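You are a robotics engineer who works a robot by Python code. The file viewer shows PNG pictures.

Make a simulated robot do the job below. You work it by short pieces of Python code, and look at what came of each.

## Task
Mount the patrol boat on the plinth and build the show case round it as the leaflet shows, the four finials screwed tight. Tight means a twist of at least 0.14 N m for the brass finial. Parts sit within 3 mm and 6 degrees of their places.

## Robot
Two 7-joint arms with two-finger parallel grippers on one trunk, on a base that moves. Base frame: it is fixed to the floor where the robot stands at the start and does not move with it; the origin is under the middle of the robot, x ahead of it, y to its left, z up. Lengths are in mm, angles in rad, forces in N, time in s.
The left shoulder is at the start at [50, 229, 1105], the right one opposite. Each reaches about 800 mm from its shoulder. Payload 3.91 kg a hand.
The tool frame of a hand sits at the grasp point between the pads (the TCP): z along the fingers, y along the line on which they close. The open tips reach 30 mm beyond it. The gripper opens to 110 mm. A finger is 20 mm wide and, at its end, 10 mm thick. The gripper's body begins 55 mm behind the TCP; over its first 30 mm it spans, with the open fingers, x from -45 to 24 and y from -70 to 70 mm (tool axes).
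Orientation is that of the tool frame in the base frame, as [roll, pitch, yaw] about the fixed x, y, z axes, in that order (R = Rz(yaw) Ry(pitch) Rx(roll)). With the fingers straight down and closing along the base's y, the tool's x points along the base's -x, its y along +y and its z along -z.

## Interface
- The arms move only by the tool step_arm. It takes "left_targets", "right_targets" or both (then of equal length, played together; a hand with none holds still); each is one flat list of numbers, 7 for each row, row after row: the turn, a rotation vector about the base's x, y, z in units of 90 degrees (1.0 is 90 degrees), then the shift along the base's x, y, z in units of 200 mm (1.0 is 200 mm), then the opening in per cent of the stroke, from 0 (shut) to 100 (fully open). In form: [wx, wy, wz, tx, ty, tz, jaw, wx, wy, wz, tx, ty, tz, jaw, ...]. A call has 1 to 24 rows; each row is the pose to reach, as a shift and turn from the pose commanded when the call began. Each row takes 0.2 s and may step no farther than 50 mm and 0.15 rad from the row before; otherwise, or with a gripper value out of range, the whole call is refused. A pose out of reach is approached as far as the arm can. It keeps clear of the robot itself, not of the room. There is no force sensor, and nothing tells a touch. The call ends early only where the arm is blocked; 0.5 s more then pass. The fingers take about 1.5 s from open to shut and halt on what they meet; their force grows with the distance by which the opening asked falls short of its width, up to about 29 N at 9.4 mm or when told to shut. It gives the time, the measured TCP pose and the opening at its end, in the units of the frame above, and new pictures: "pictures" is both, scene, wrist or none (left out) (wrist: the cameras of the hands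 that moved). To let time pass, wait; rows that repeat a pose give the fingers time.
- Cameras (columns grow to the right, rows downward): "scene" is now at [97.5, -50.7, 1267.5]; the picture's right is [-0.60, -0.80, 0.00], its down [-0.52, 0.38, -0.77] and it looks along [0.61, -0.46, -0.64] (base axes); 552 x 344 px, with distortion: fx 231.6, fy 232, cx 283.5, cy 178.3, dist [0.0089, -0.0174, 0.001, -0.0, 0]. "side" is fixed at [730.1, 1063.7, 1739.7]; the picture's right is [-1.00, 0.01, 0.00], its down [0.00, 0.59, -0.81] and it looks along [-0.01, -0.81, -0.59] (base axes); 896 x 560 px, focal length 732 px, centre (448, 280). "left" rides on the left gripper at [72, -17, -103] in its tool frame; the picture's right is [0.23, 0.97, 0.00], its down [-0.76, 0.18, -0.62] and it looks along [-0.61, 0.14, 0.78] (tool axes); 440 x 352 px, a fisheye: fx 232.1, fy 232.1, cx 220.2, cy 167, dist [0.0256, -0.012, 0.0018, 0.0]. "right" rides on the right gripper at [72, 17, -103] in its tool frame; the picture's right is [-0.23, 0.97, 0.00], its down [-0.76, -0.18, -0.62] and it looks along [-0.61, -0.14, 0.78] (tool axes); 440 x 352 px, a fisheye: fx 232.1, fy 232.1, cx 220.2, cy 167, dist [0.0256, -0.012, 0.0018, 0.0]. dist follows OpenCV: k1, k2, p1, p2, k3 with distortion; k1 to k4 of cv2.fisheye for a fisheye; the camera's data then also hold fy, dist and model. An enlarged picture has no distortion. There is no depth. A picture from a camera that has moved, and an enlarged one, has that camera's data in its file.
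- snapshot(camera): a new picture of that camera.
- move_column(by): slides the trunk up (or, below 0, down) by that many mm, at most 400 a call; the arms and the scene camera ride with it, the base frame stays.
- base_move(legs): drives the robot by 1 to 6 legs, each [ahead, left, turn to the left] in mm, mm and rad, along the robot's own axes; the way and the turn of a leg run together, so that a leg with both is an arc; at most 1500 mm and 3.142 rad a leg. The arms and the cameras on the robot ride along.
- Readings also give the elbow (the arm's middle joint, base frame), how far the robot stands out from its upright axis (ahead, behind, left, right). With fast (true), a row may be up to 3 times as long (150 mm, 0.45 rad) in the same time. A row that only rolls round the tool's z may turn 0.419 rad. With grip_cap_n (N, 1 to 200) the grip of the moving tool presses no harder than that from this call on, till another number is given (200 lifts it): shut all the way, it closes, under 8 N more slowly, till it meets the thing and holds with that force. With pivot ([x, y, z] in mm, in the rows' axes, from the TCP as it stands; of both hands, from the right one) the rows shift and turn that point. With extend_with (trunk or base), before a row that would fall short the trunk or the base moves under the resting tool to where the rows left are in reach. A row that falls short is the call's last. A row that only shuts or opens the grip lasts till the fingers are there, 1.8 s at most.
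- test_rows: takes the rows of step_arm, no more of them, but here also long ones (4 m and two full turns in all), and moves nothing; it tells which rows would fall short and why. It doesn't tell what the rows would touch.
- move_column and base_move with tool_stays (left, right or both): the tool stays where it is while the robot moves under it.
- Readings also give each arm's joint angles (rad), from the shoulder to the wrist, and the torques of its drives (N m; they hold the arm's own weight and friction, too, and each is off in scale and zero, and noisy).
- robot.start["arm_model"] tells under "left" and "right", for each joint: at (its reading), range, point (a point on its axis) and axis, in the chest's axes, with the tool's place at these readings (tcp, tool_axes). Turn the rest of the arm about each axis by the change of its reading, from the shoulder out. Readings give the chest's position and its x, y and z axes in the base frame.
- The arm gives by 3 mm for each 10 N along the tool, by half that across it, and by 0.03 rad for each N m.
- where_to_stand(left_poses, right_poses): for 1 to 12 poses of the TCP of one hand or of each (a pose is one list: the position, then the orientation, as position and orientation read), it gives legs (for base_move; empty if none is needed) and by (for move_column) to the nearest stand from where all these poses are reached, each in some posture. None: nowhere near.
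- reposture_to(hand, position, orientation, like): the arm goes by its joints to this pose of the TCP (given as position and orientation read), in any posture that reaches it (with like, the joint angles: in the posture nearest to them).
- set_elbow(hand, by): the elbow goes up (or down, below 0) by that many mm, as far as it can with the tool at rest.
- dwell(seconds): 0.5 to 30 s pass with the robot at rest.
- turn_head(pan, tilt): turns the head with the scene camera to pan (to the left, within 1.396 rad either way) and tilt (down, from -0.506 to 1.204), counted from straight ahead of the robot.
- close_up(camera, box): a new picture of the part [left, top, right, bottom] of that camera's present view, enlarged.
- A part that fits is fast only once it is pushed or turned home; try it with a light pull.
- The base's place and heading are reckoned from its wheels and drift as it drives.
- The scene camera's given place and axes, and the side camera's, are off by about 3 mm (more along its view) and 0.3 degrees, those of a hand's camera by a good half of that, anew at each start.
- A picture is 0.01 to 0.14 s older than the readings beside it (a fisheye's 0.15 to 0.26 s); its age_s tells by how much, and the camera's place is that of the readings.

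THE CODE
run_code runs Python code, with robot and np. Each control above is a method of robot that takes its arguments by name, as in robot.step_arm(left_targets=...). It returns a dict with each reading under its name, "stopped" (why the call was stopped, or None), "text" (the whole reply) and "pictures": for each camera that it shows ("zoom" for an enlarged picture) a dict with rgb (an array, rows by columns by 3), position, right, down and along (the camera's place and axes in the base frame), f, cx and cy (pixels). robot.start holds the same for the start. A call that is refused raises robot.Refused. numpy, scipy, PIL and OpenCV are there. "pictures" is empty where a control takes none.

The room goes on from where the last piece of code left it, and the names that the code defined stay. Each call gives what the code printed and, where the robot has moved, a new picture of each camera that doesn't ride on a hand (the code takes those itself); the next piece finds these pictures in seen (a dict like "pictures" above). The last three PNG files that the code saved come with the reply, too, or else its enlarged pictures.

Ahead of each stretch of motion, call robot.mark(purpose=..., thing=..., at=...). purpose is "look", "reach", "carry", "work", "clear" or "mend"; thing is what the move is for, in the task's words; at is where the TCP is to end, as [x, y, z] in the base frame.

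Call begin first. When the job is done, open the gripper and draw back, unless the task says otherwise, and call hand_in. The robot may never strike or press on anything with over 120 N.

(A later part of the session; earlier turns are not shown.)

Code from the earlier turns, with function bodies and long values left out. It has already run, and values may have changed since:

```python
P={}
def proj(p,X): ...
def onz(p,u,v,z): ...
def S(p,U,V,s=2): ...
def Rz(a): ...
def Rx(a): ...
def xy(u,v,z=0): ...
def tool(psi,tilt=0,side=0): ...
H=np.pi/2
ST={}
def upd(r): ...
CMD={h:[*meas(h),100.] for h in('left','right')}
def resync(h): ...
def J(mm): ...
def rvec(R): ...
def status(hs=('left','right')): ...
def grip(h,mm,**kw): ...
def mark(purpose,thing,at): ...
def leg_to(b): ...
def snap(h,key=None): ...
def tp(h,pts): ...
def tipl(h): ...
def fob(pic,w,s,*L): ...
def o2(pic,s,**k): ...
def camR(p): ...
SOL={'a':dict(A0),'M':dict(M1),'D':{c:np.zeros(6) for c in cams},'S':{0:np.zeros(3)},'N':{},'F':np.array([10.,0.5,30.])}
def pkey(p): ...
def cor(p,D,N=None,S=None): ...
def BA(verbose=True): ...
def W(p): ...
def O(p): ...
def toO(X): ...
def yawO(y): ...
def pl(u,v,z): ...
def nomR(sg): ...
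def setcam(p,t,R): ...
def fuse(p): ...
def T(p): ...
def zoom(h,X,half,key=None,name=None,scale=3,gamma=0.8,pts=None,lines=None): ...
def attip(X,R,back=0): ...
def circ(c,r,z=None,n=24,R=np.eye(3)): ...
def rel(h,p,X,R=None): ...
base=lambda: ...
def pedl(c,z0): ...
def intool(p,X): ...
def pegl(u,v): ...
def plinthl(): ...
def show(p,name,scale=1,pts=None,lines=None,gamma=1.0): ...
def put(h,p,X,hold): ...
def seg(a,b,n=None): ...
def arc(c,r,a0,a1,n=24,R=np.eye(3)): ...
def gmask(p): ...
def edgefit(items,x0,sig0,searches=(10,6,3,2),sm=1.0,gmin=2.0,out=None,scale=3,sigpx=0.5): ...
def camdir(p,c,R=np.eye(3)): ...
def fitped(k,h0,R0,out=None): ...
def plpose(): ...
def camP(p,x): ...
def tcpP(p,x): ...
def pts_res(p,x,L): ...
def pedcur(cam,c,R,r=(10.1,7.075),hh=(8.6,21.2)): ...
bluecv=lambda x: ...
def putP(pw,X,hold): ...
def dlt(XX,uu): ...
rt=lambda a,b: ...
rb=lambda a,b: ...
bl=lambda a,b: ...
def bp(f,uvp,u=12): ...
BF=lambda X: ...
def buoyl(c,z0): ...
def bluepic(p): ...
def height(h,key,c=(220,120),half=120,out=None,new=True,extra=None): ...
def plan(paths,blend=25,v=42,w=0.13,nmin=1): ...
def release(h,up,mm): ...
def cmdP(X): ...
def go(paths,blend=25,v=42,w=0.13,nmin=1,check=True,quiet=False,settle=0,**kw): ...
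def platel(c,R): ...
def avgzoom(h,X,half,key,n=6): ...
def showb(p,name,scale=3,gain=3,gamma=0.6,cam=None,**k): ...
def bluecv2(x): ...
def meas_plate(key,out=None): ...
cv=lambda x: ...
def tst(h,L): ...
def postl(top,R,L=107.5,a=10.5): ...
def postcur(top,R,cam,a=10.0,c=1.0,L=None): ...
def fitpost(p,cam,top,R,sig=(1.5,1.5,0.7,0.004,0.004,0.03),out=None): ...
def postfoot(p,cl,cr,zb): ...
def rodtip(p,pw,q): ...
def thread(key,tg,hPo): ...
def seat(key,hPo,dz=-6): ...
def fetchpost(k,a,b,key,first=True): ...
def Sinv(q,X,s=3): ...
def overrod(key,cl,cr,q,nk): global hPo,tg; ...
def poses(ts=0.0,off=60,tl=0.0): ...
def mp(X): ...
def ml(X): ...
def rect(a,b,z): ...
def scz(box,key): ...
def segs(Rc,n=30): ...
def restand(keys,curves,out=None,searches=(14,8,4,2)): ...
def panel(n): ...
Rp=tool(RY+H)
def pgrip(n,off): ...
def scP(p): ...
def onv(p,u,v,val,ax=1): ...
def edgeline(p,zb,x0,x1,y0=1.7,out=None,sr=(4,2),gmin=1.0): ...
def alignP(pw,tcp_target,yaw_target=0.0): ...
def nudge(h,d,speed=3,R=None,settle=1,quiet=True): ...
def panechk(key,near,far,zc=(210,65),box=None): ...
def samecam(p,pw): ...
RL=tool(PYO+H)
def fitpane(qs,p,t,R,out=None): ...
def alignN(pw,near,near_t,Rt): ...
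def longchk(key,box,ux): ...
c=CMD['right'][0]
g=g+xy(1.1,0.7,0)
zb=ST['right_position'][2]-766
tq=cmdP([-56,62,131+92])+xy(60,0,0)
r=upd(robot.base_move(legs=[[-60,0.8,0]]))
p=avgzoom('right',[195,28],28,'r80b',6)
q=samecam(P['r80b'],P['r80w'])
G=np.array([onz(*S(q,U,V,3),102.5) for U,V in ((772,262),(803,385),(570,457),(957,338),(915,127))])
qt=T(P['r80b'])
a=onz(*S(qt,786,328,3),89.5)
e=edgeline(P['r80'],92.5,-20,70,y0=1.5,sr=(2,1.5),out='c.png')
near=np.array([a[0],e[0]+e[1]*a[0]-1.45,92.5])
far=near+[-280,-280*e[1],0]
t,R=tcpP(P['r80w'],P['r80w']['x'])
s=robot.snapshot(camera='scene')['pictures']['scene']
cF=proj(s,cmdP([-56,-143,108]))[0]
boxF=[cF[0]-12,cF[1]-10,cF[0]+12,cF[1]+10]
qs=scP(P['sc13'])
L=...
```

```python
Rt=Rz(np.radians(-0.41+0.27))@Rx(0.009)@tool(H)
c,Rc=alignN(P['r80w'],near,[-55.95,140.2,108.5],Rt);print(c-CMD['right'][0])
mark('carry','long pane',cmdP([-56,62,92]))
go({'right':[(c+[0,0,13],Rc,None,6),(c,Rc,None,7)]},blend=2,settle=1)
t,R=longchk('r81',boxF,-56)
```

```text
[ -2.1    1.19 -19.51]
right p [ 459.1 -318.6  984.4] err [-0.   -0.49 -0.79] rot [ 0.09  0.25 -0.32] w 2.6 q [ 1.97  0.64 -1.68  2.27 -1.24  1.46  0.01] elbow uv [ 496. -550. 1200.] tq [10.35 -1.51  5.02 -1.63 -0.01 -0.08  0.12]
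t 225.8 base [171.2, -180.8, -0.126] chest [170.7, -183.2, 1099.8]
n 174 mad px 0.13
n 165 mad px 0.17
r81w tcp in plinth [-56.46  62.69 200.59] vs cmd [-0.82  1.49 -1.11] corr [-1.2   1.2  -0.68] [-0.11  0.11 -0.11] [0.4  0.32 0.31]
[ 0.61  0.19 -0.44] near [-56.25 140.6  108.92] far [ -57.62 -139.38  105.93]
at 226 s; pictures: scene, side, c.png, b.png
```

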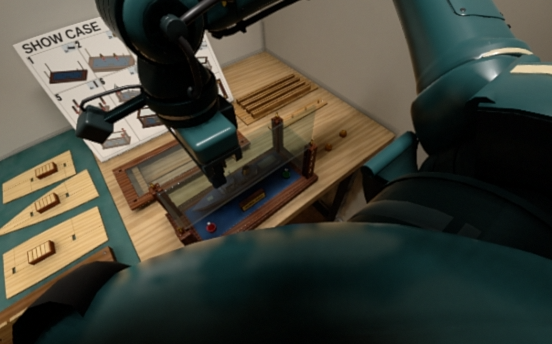

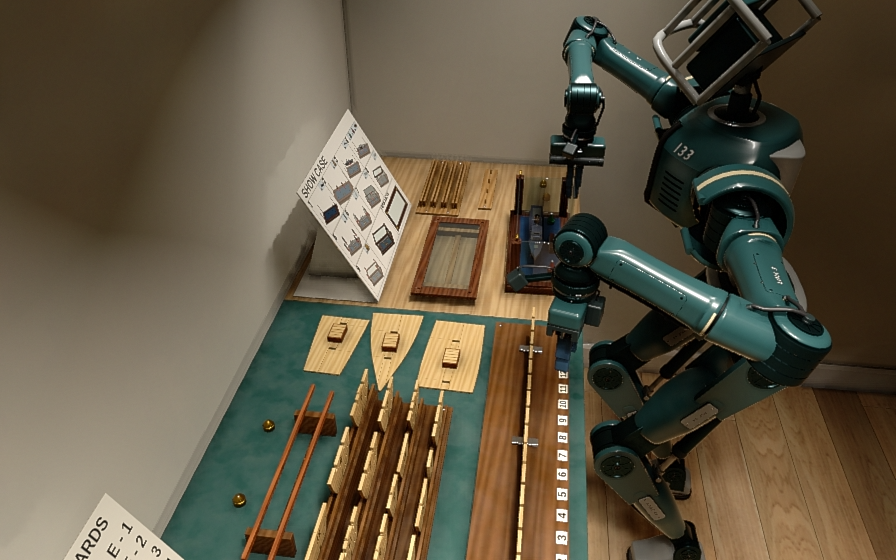

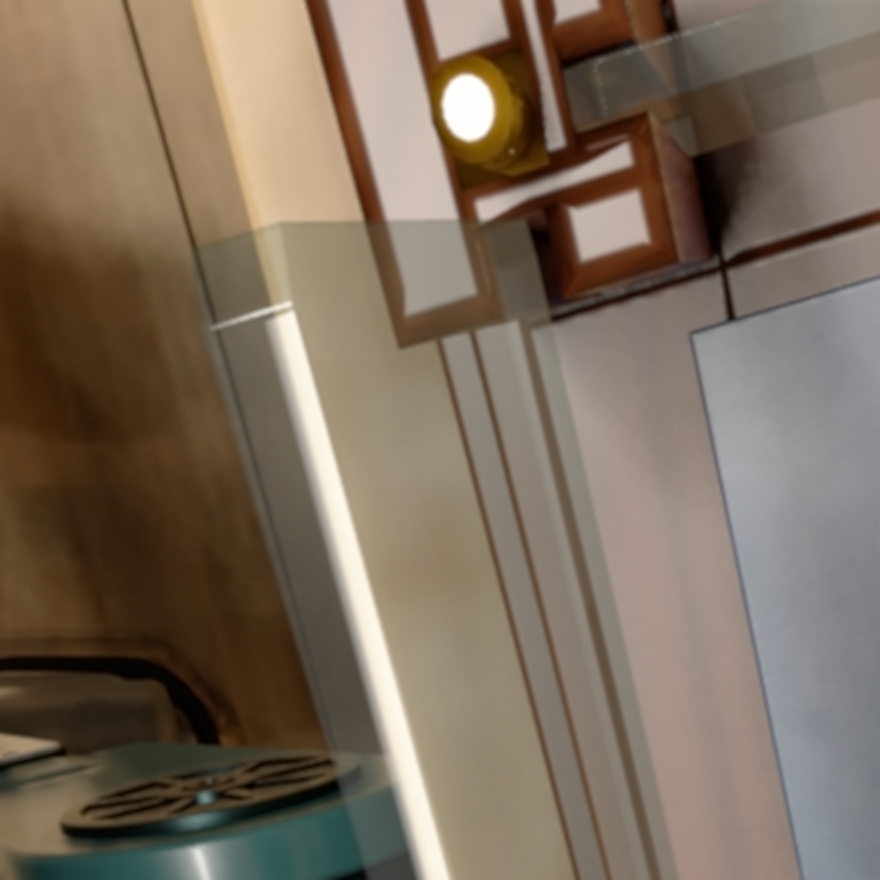

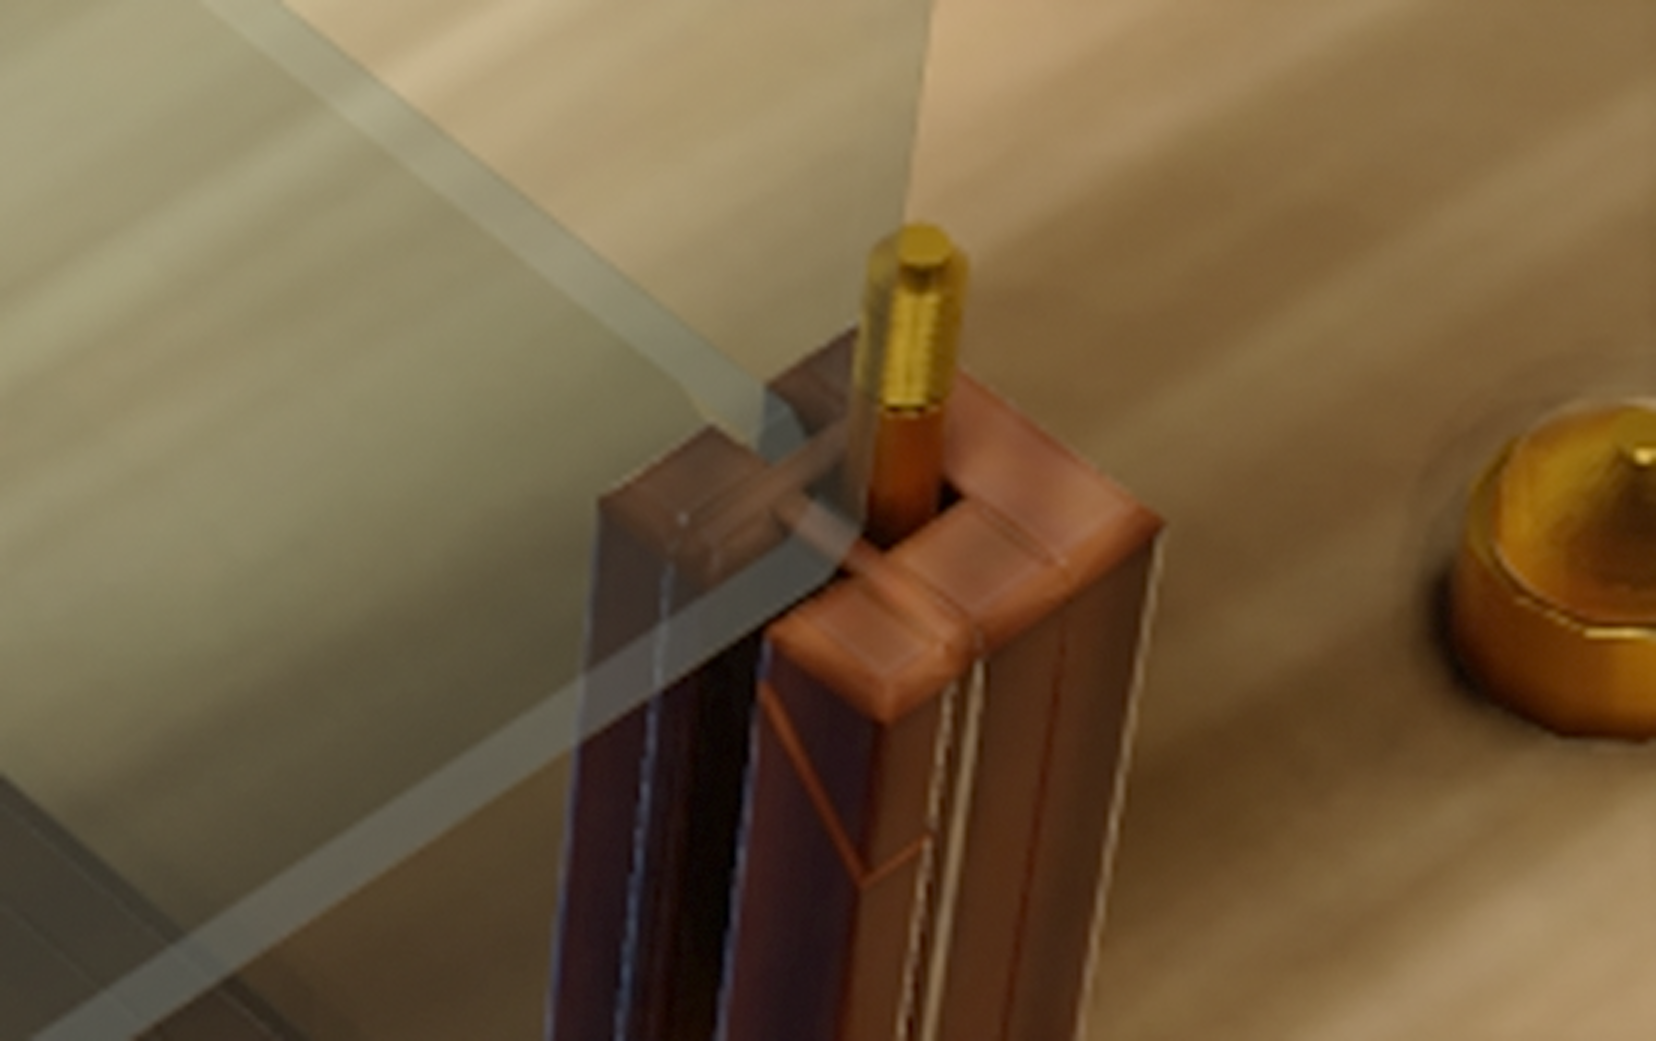

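```python
nudge('right',[1.0,0,-1.5],2,R=Rz(np.radians(0.15))@CMD['right'][1],quiet=False)
t,R=longchk('r82',boxF,-56)
```

```text
right p [ 459.5 -318.3  982.6] err [-0.6  -0.08 -1.09] rot [-0.18 -0.08 -0.02] w 2.6 q [ 1.97  0.63 -1.68  2.27 -1.25  1.46  0.01] elbow uv [ 494. -548. 1199.] tq [10.37 -0.69  5.36 -1.63  0.06 -0.03  0.06]
t 226.5 base [171.2, -180.8, -0.126] chest [170.7, -183.2, 1099.8]
n 174 mad px 0.11
n 166 mad px 0.14
r82w tcp in plinth [-56.53  62.89 199.75] vs cmd [-1.88  1.69 -0.45] corr [-1.43  1.33 -0.03] [-0.09  0.12 -0.16] [0.4  0.32 0.31]
[ 0.45 -0.15 -0.04] near [-56.3  140.54 107.86] far [ -55.71 -139.46  105.67]
at 227 s; pictures: scene, side, c.png, b.png
```

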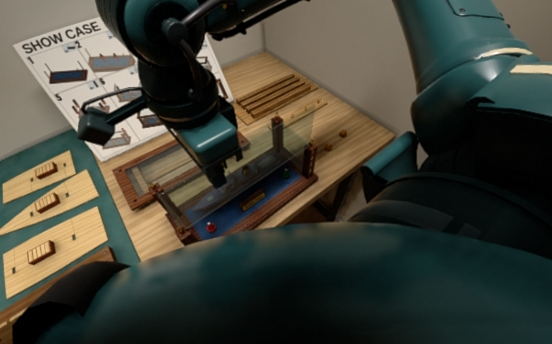

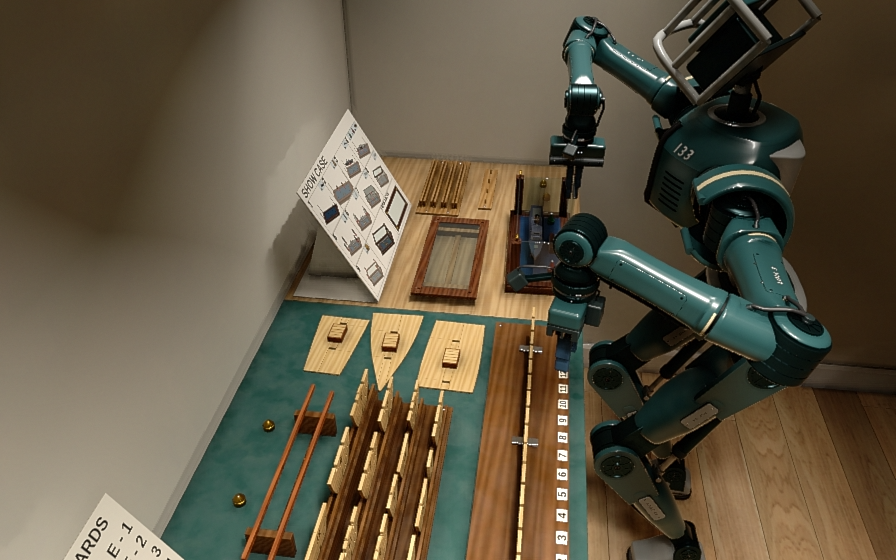

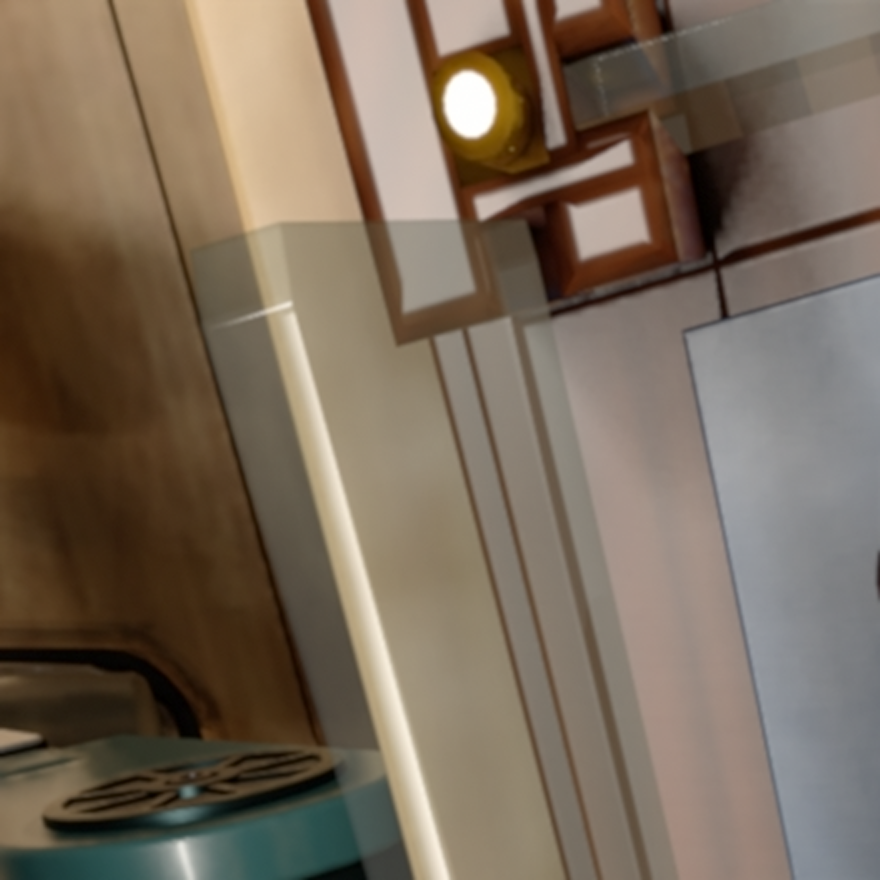

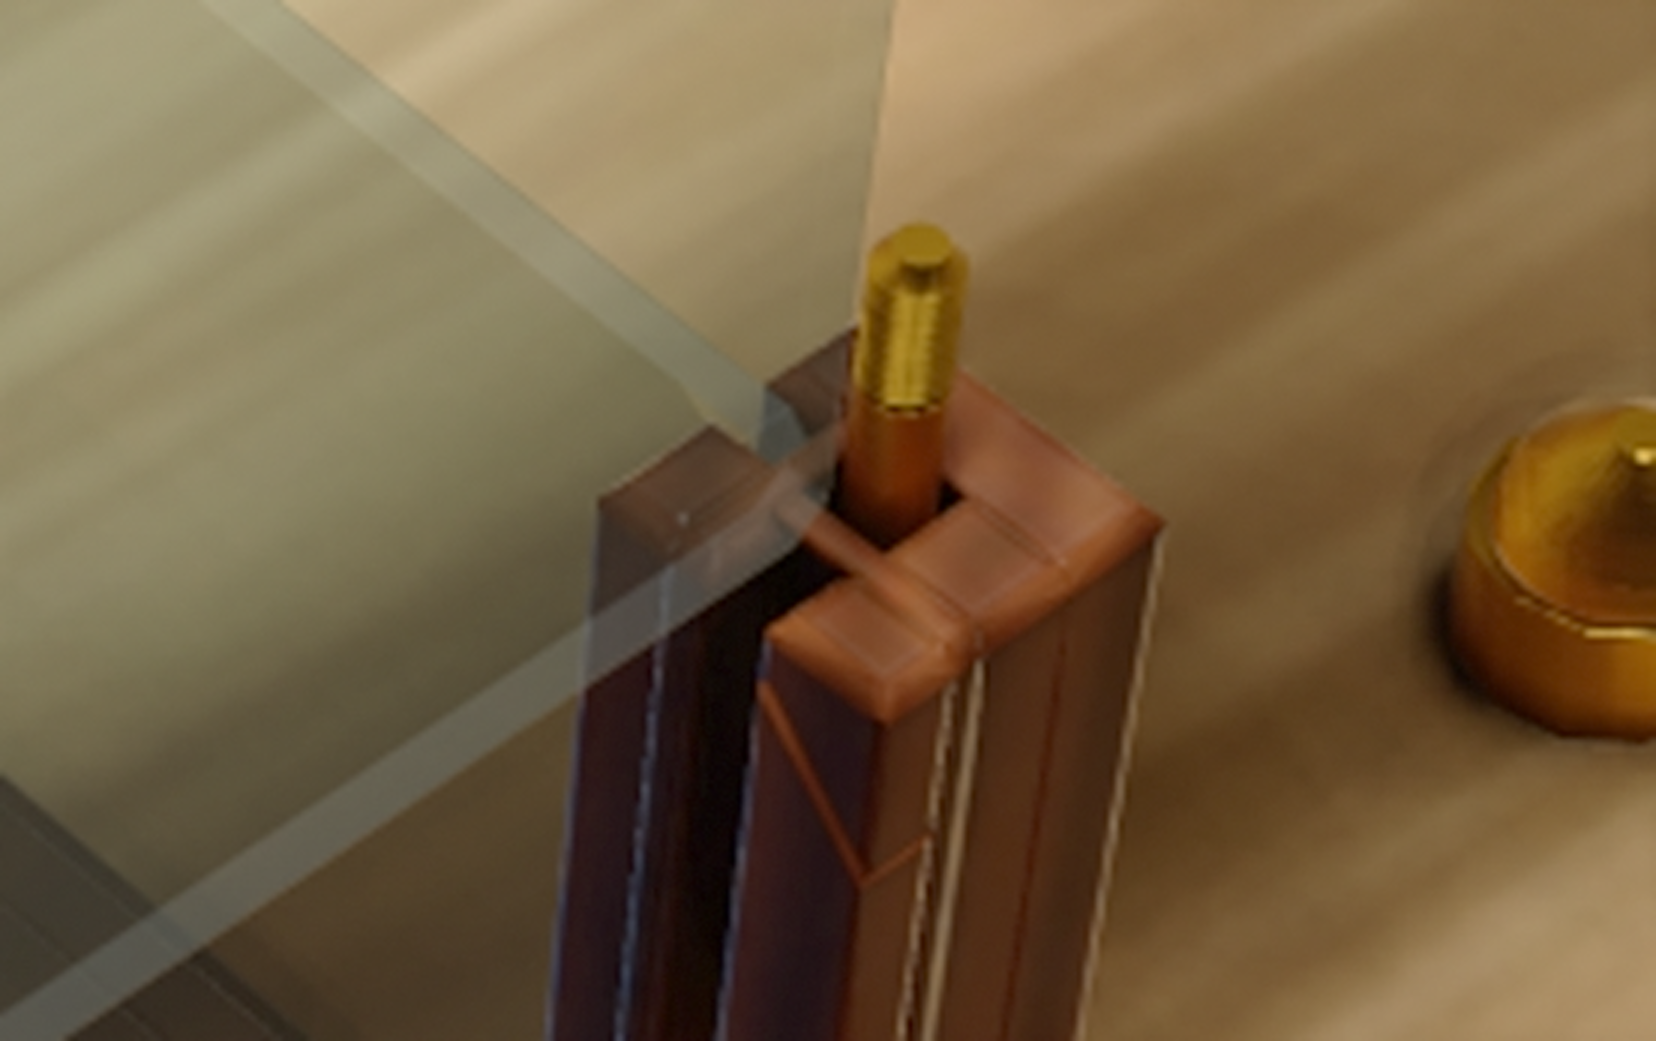

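```python
mark('work','long pane',cmdP([-56,62,92]))
nudge('right',[0,-0.2,-4.3],2,quiet=False)
t,R=longchk('r83',boxF,-56)
```

```text
right p [ 459.5 -318.5  979.7] err [-0.58 -0.08  0.31] rot [-0.71 -0.14  0.09] w 2.6 q [ 1.96  0.63 -1.69  2.27 -1.26  1.46  0.01] elbow uv [ 495. -550. 1196.] tq [10.25 -1.27  4.9  -1.31  0.16 -0.16  0.09]
t 227.6 base [171.2, -180.8, -0.126] chest [170.6, -183.1, 1099.8]
n 167 mad px 0.11
n 165 mad px 0.18
r83w tcp in plinth [-55.59  62.42 195.56] vs cmd [-0.94  1.42 -0.34] corr [ 0.16  1.04 -0.95] [-0.12  0.08 -0.13] [0.39 0.31 0.31]
[-0.12 -0.28  0.09] near [-55.33 139.15 102.9 ] far [ -54.12 -140.84  103.49]
at 228 s; pictures: scene, side, c.png, b.png
```

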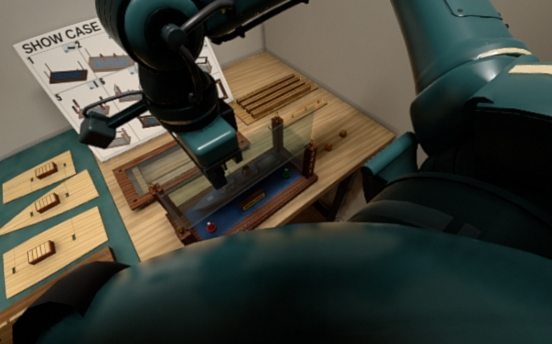

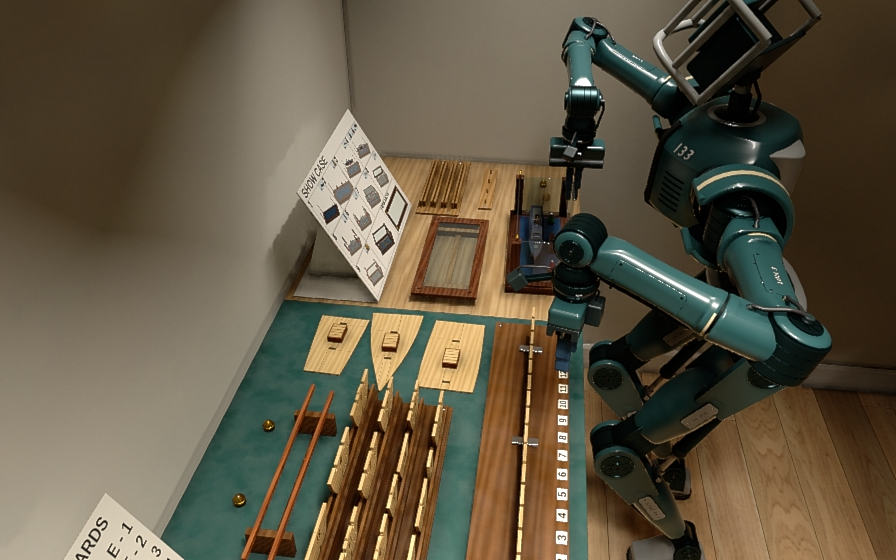

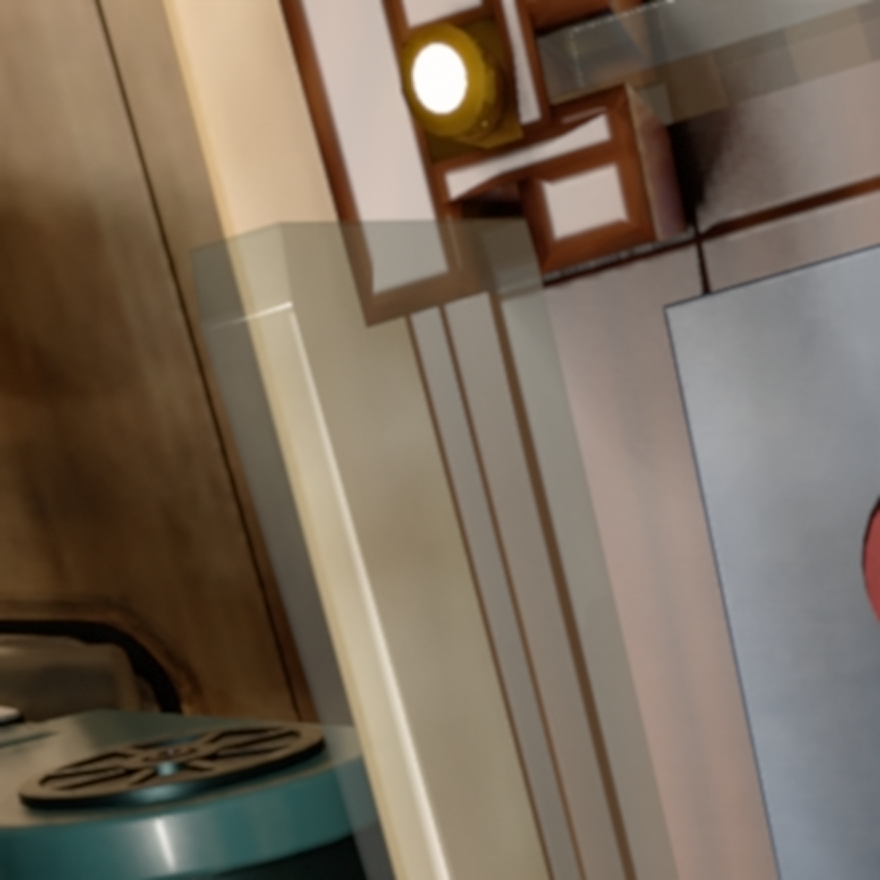

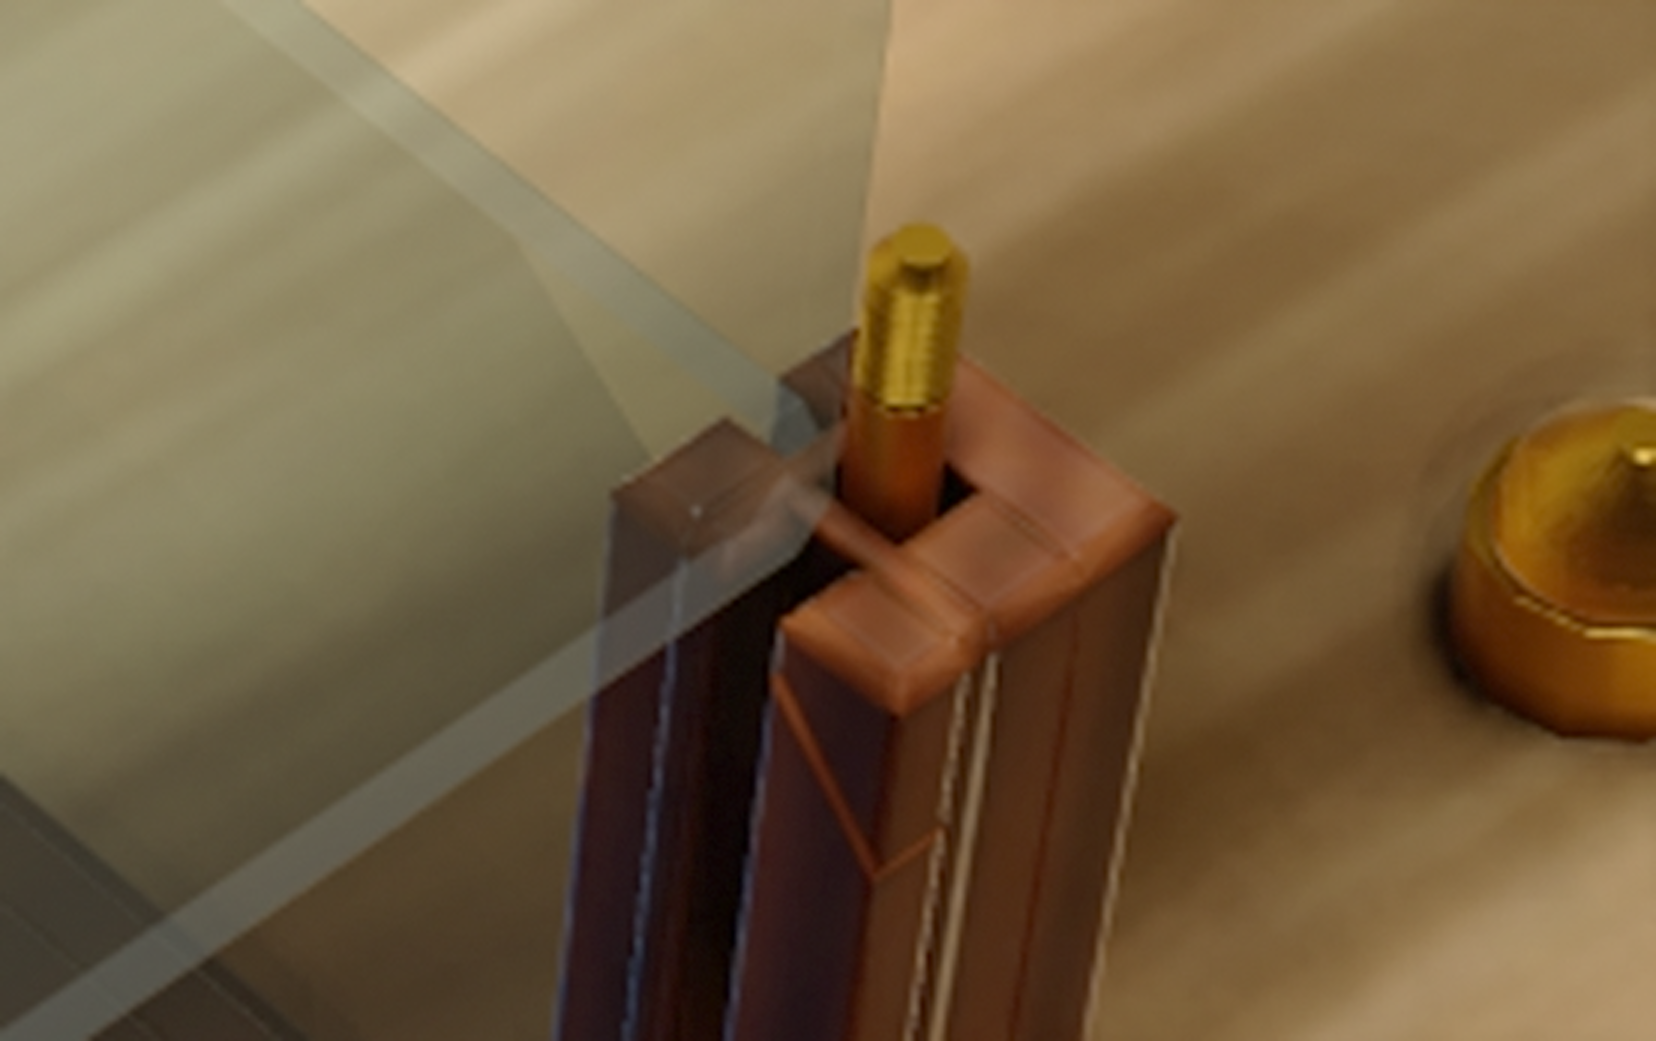

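```python
c=CMD['right'][0]+plpose()[1]@np.array([-1.1,0.3,0.3]);Rc=Rz(np.radians(-0.42))@CMD['right'][1]
go({'right':[(c,Rc,None,0.5)]},nmin=4,settle=1)
t,R=longchk('r84',boxF,-56)
```

```text
right p [ 457.3 -317.   979.6] err [-1.72  1.   -0.09] rot [ 0.1  -0.17  0.17] w 2.6 q [ 1.96  0.64 -1.69  2.28 -1.26  1.45  0.02] elbow uv [ 493. -551. 1199.] tq [10.26 -0.6   5.24 -1.66  0.16  0.03  0.12]
t 228.7 base [171.2, -180.8, -0.126] chest [170.7, -183.2, 1099.8]
n 169 mad px 0.12
n 166 mad px 0.16
r84w tcp in plinth [-57.24  61.9  195.08] vs cmd [-1.5   0.6  -1.13] corr [ 0.25  0.45 -1.31] [-0.15  0.09 -0.14] [0.39 0.31 0.3 ]
[ 0.69 -0.27 -0.25] near [-56.55 139.94 103.51] far [ -57.01 -140.04  100.13]
at 229 s; pictures: scene, side, c.png, b.png
```

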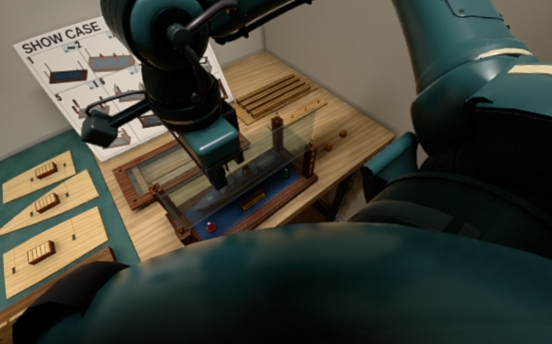

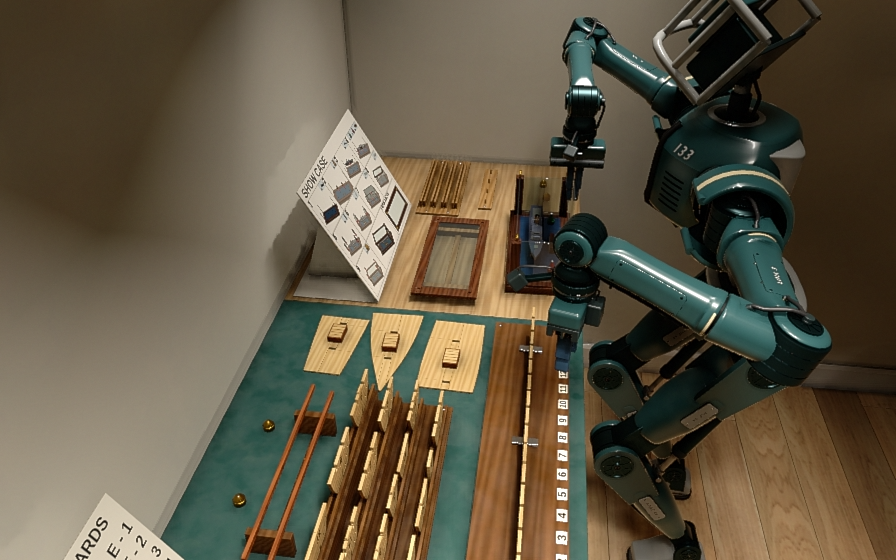

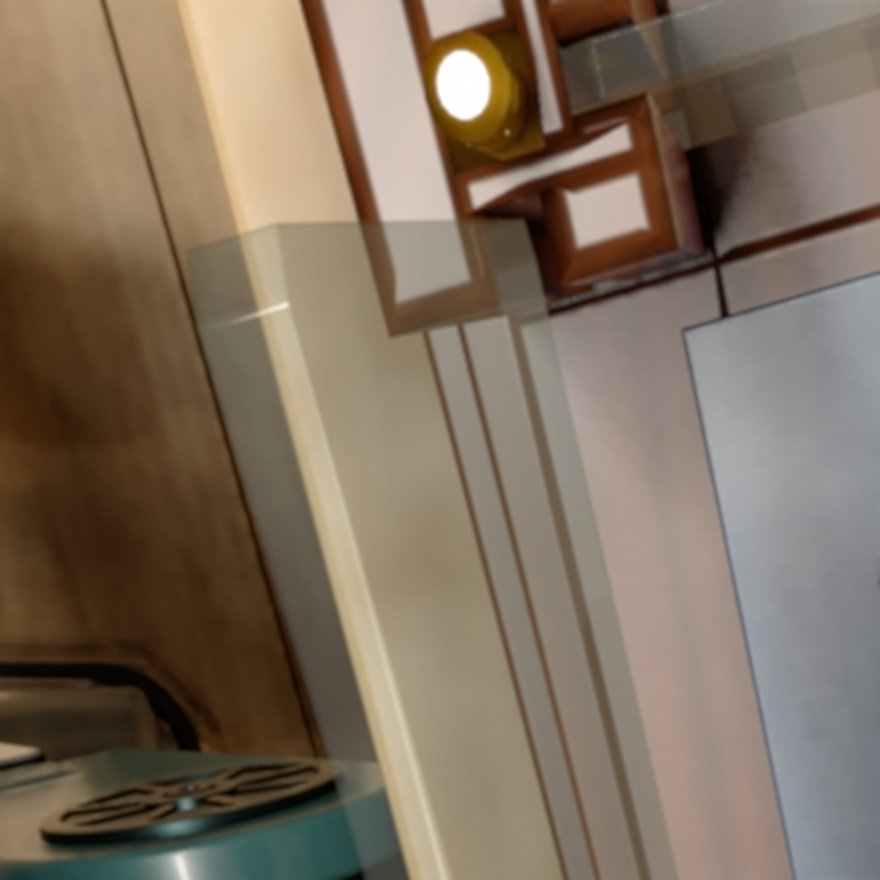

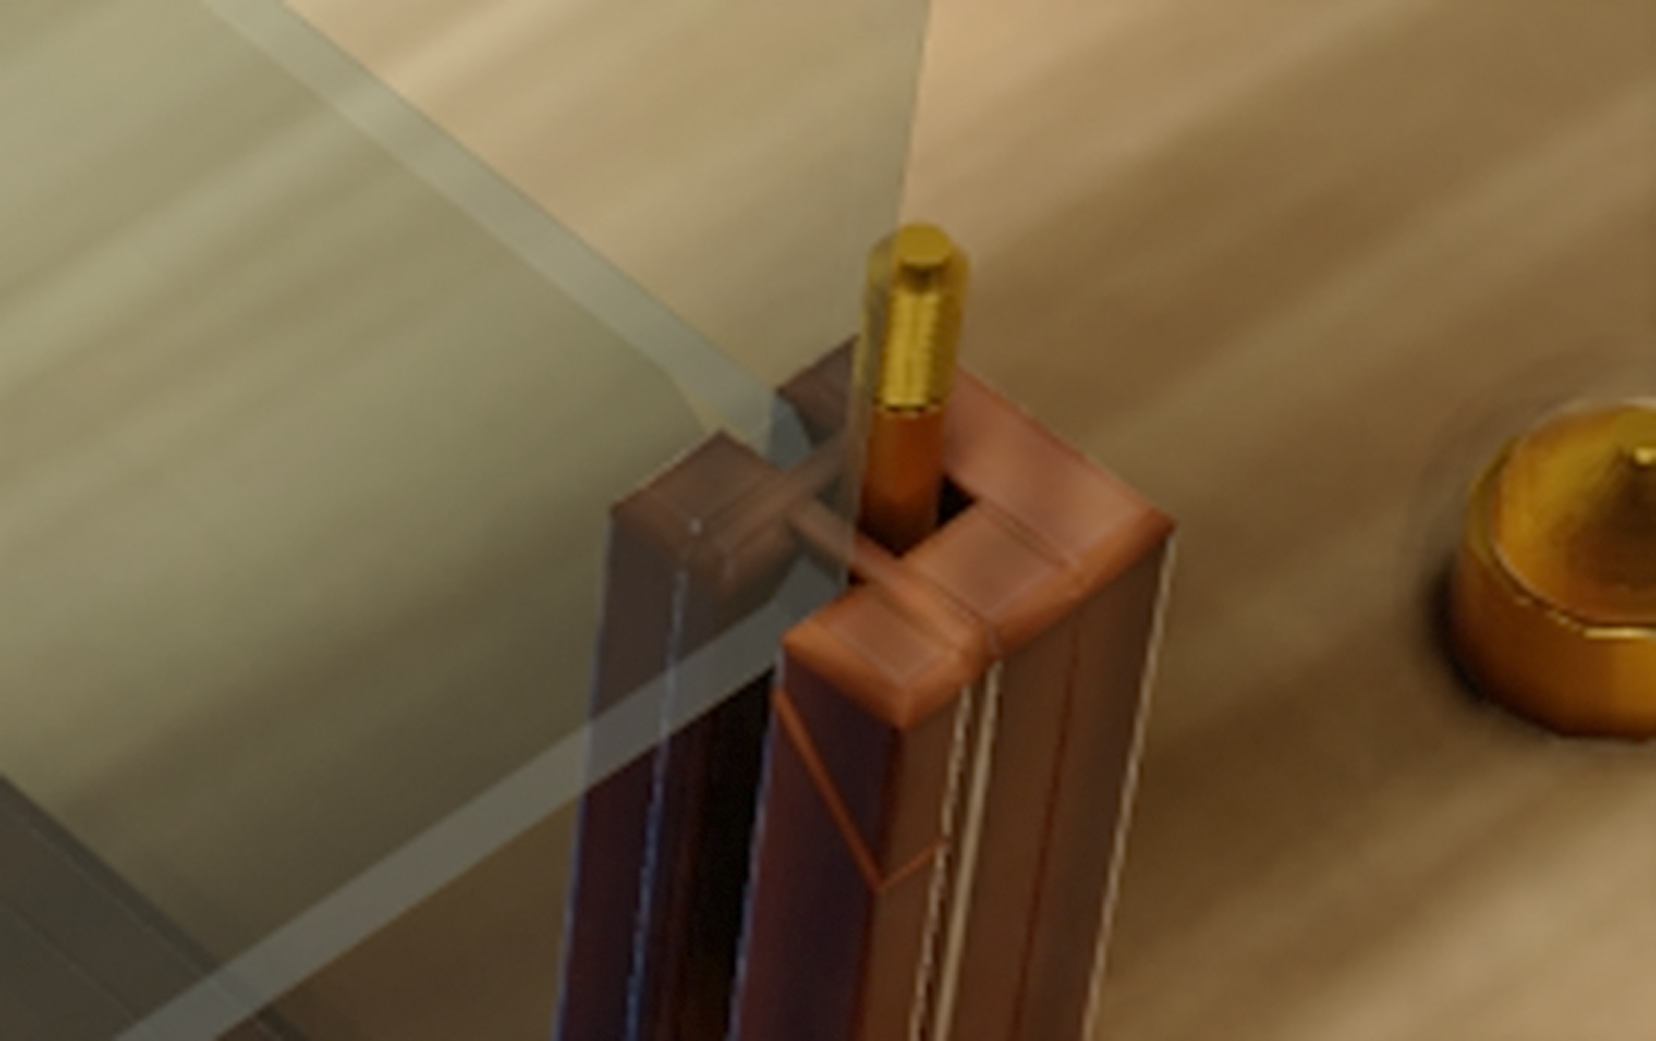

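```python
pw=P['r84w'];t,R=tcpP(pw,pw['x']);n0=t+R@near
c1,Rc1=alignN(pw,near,n0+[0.45,0,-0.3],R)
c2,Rc2=alignN(pw,near,n0+[0.45,0,-7],Rx(np.radians(-0.45))@R)
go({'right':[(c1,Rc1,None,1),(c2,Rc2,None,2)]},blend=0.2)
t,R=longchk('r85',boxF,-56)
```

```text
right p [ 457.4 -316.6  973.2] err [-2.14  0.73 -0.1 ] rot [0.31 0.23 0.17] w 2.6 q [ 1.95  0.63 -1.7   2.28 -1.28  1.44  0.02] elbow uv [ 498. -547. 1194.] tq [10.75 -1.45  5.18 -1.01  0.16 -0.07  0.16]
t 229.8 base [171.2, -180.8, -0.126] chest [170.8, -183.2, 1099.8]
n 166 mad px 0.10
n 166 mad px 0.16
r85w tcp in plinth [-56.23  62.96 190.01] vs cmd [-0.93  0.94  0.2 ] corr [1.02 0.22 0.32] [-0.12  0.03 -0.27] [0.38 0.3  0.3 ]
[ 0.41  0.07 -0.34] near [-55.95 140.55  98.06] far [ -56.87 -139.45   96.07]
at 230 s; pictures: scene, side, c.png, b.png
```

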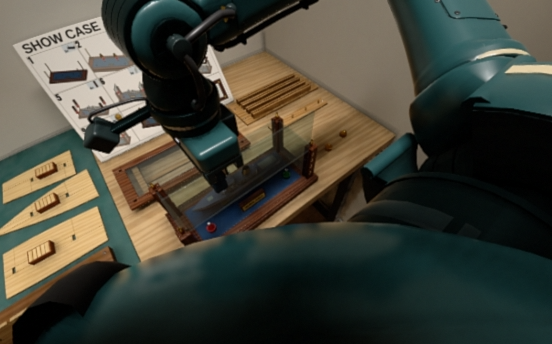

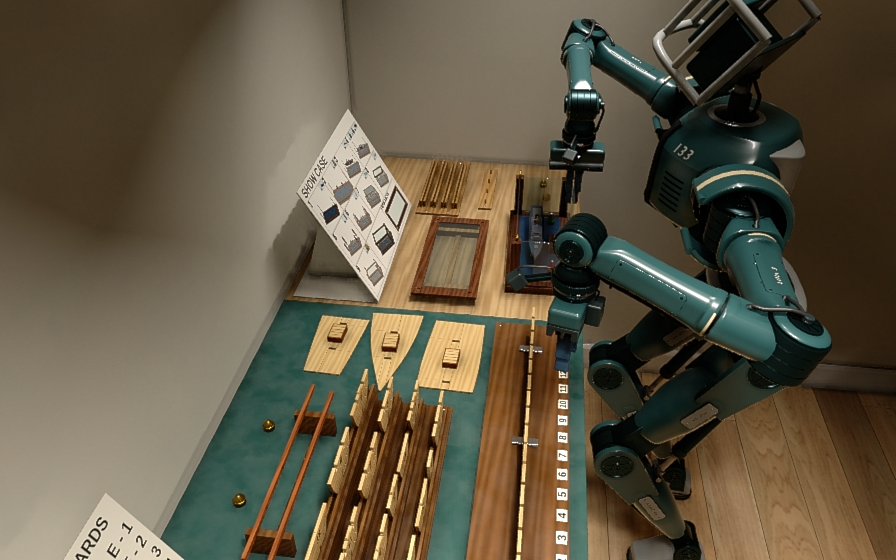

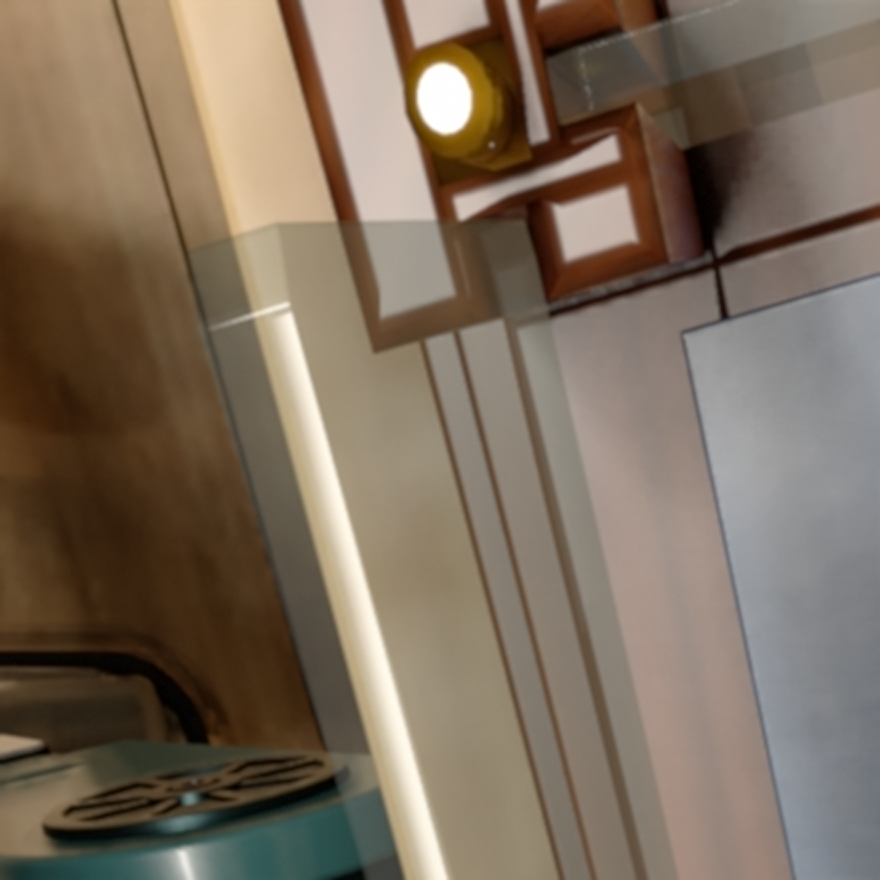

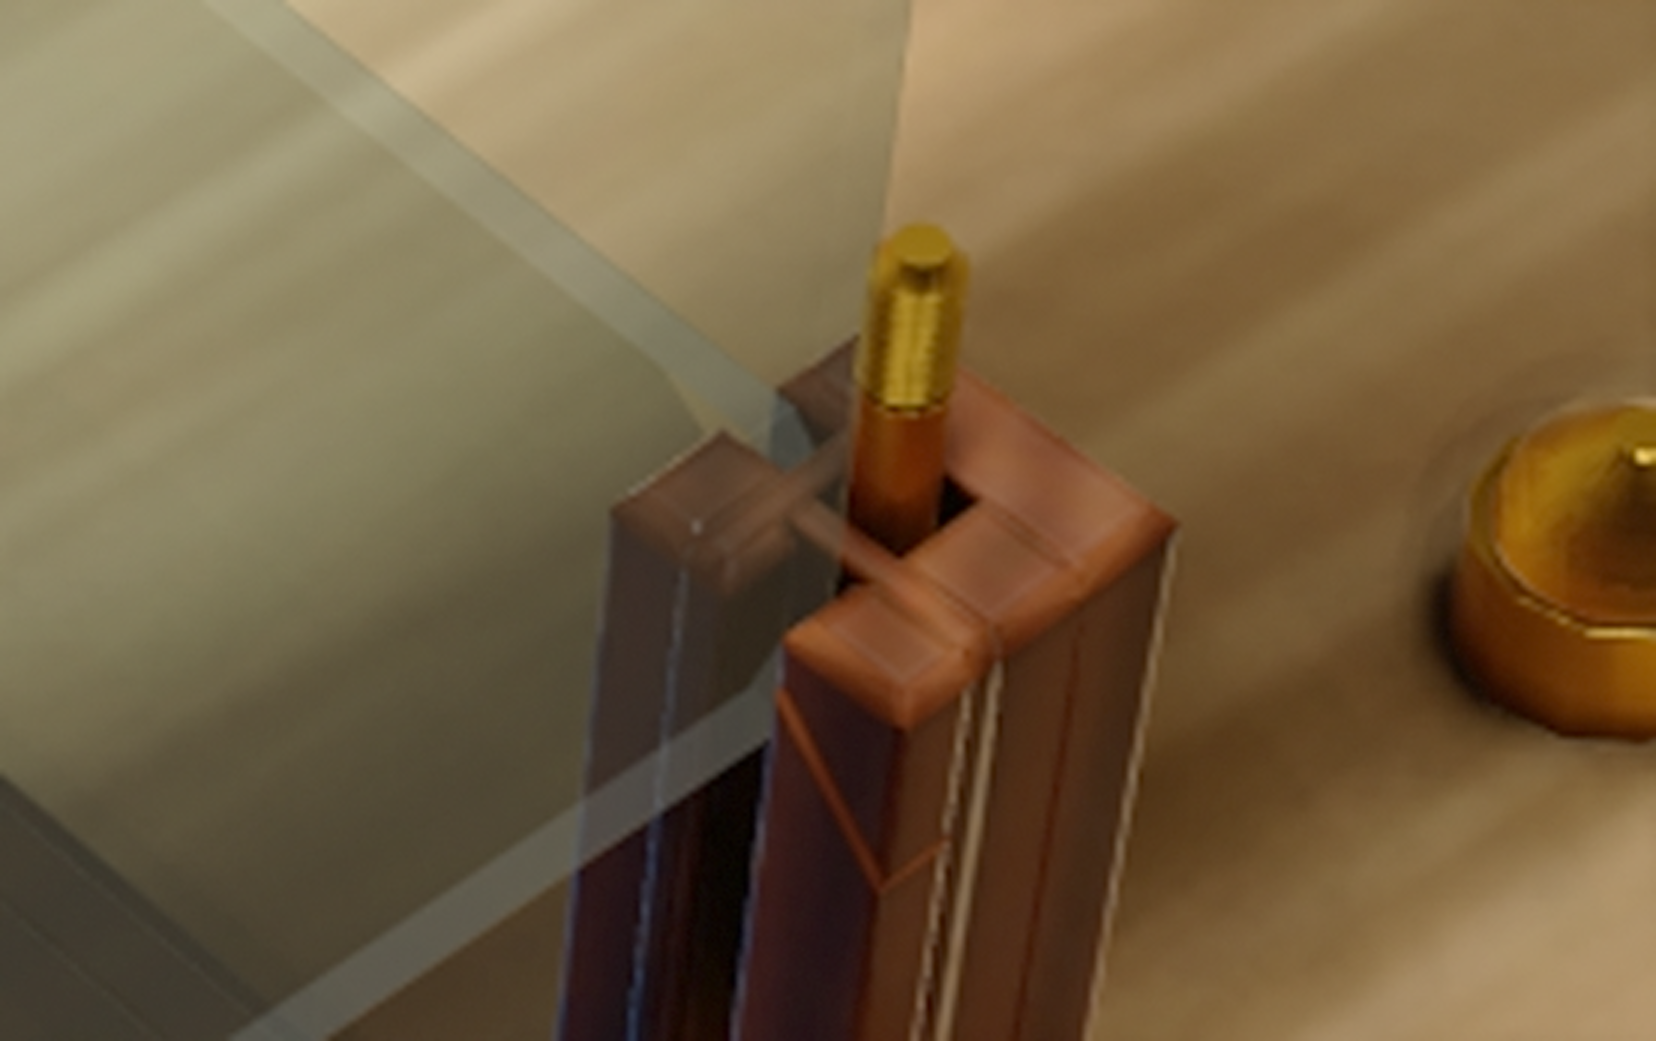

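```python
pw=P['r85w'];t,R=tcpP(pw,pw['x']);n0=t+R@near
R2=Rz(np.radians(0.2))@Rx(np.radians(-0.25))@R
c,Rc=alignN(pw,near,[-55.9,140.2,n0[2]],R2)
go({'right':[(c+[0,0,-15],Rc,None,8),(c+[0,0,-92],Rc,None,18),(c+[0,0,-97],Rc,None,4)]},blend=1)
t,R=height('right','r86w');print('near',t+R@near,'far',t+R@far)
if (t+R@near)[2]<2.5:
    nudge('right',[0,0,-4.5],2.5,settle=0,quiet=False)
    t,R=height('right','r87w');print('near',t+R@near,'far',t+R@far)
p=avgzoom('right',[195,60],60,'r87',2);showb(p,'a.png',2,gain=1.2)
scz([255,105,335,195],'sc14');show(W(P['sc14']),'b.png',2,gamma=0.7)
```

```text
right p [ 459.7 -315.2  877.2] err [-0.17  2.11  0.56] rot [-0.09  0.15 -0.03] w 2.6 q [ 1.77  0.58 -1.89  2.29 -1.58  1.31  0.1 ] elbow uv [ 517. -535. 1144.] tq [11.   -1.2   5.24  0.19  0.06 -0.01  0.09]
t 231.9 base [171.2, -180.8, -0.126] chest [172.0, -184.6, 1099.4]
n 102 mad px 0.08
n 111 mad px 0.26
r86w tcp in plinth [-55.97  63.99  93.92] vs cmd [-1.    1.91  0.77] corr [-0.27 -0.24  0.4 ] [-0.07 -0.01  0.01] [0.21 0.22 0.28]
near [-55.83 140.65   1.2 ] far [ -55.71 -139.35    1.98]
right p [ 459.6 -315.2  876.8] err [-0.27  2.11  4.66] rot [ 0.06 -0.1   0.09] w 2.6 q [ 1.76  0.58 -1.89  2.29 -1.59  1.31  0.1 ] elbow uv [ 515. -536. 1144.] tq [ 8.82 -0.75  2.47  0.57  0.01 -0.06  0.15]
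t 232.7 base [171.2, -180.8, -0.126] chest [171.5, -184.4, 1099.6]
n 100 mad px 0.08
n 109 mad px 0.22
r87w tcp in plinth [-56.05  63.9   91.18] vs cmd [-1.07  1.82  2.53] corr [-0.23 -0.55 -2.34] [-0.02  0.01 -0.1 ] [0.21 0.21 0.28]
near [-55.49 140.89  -1.26] far [ -55.24 -139.11   -1.47]
at 233 s; pictures: scene, side, a.png, b.png
```

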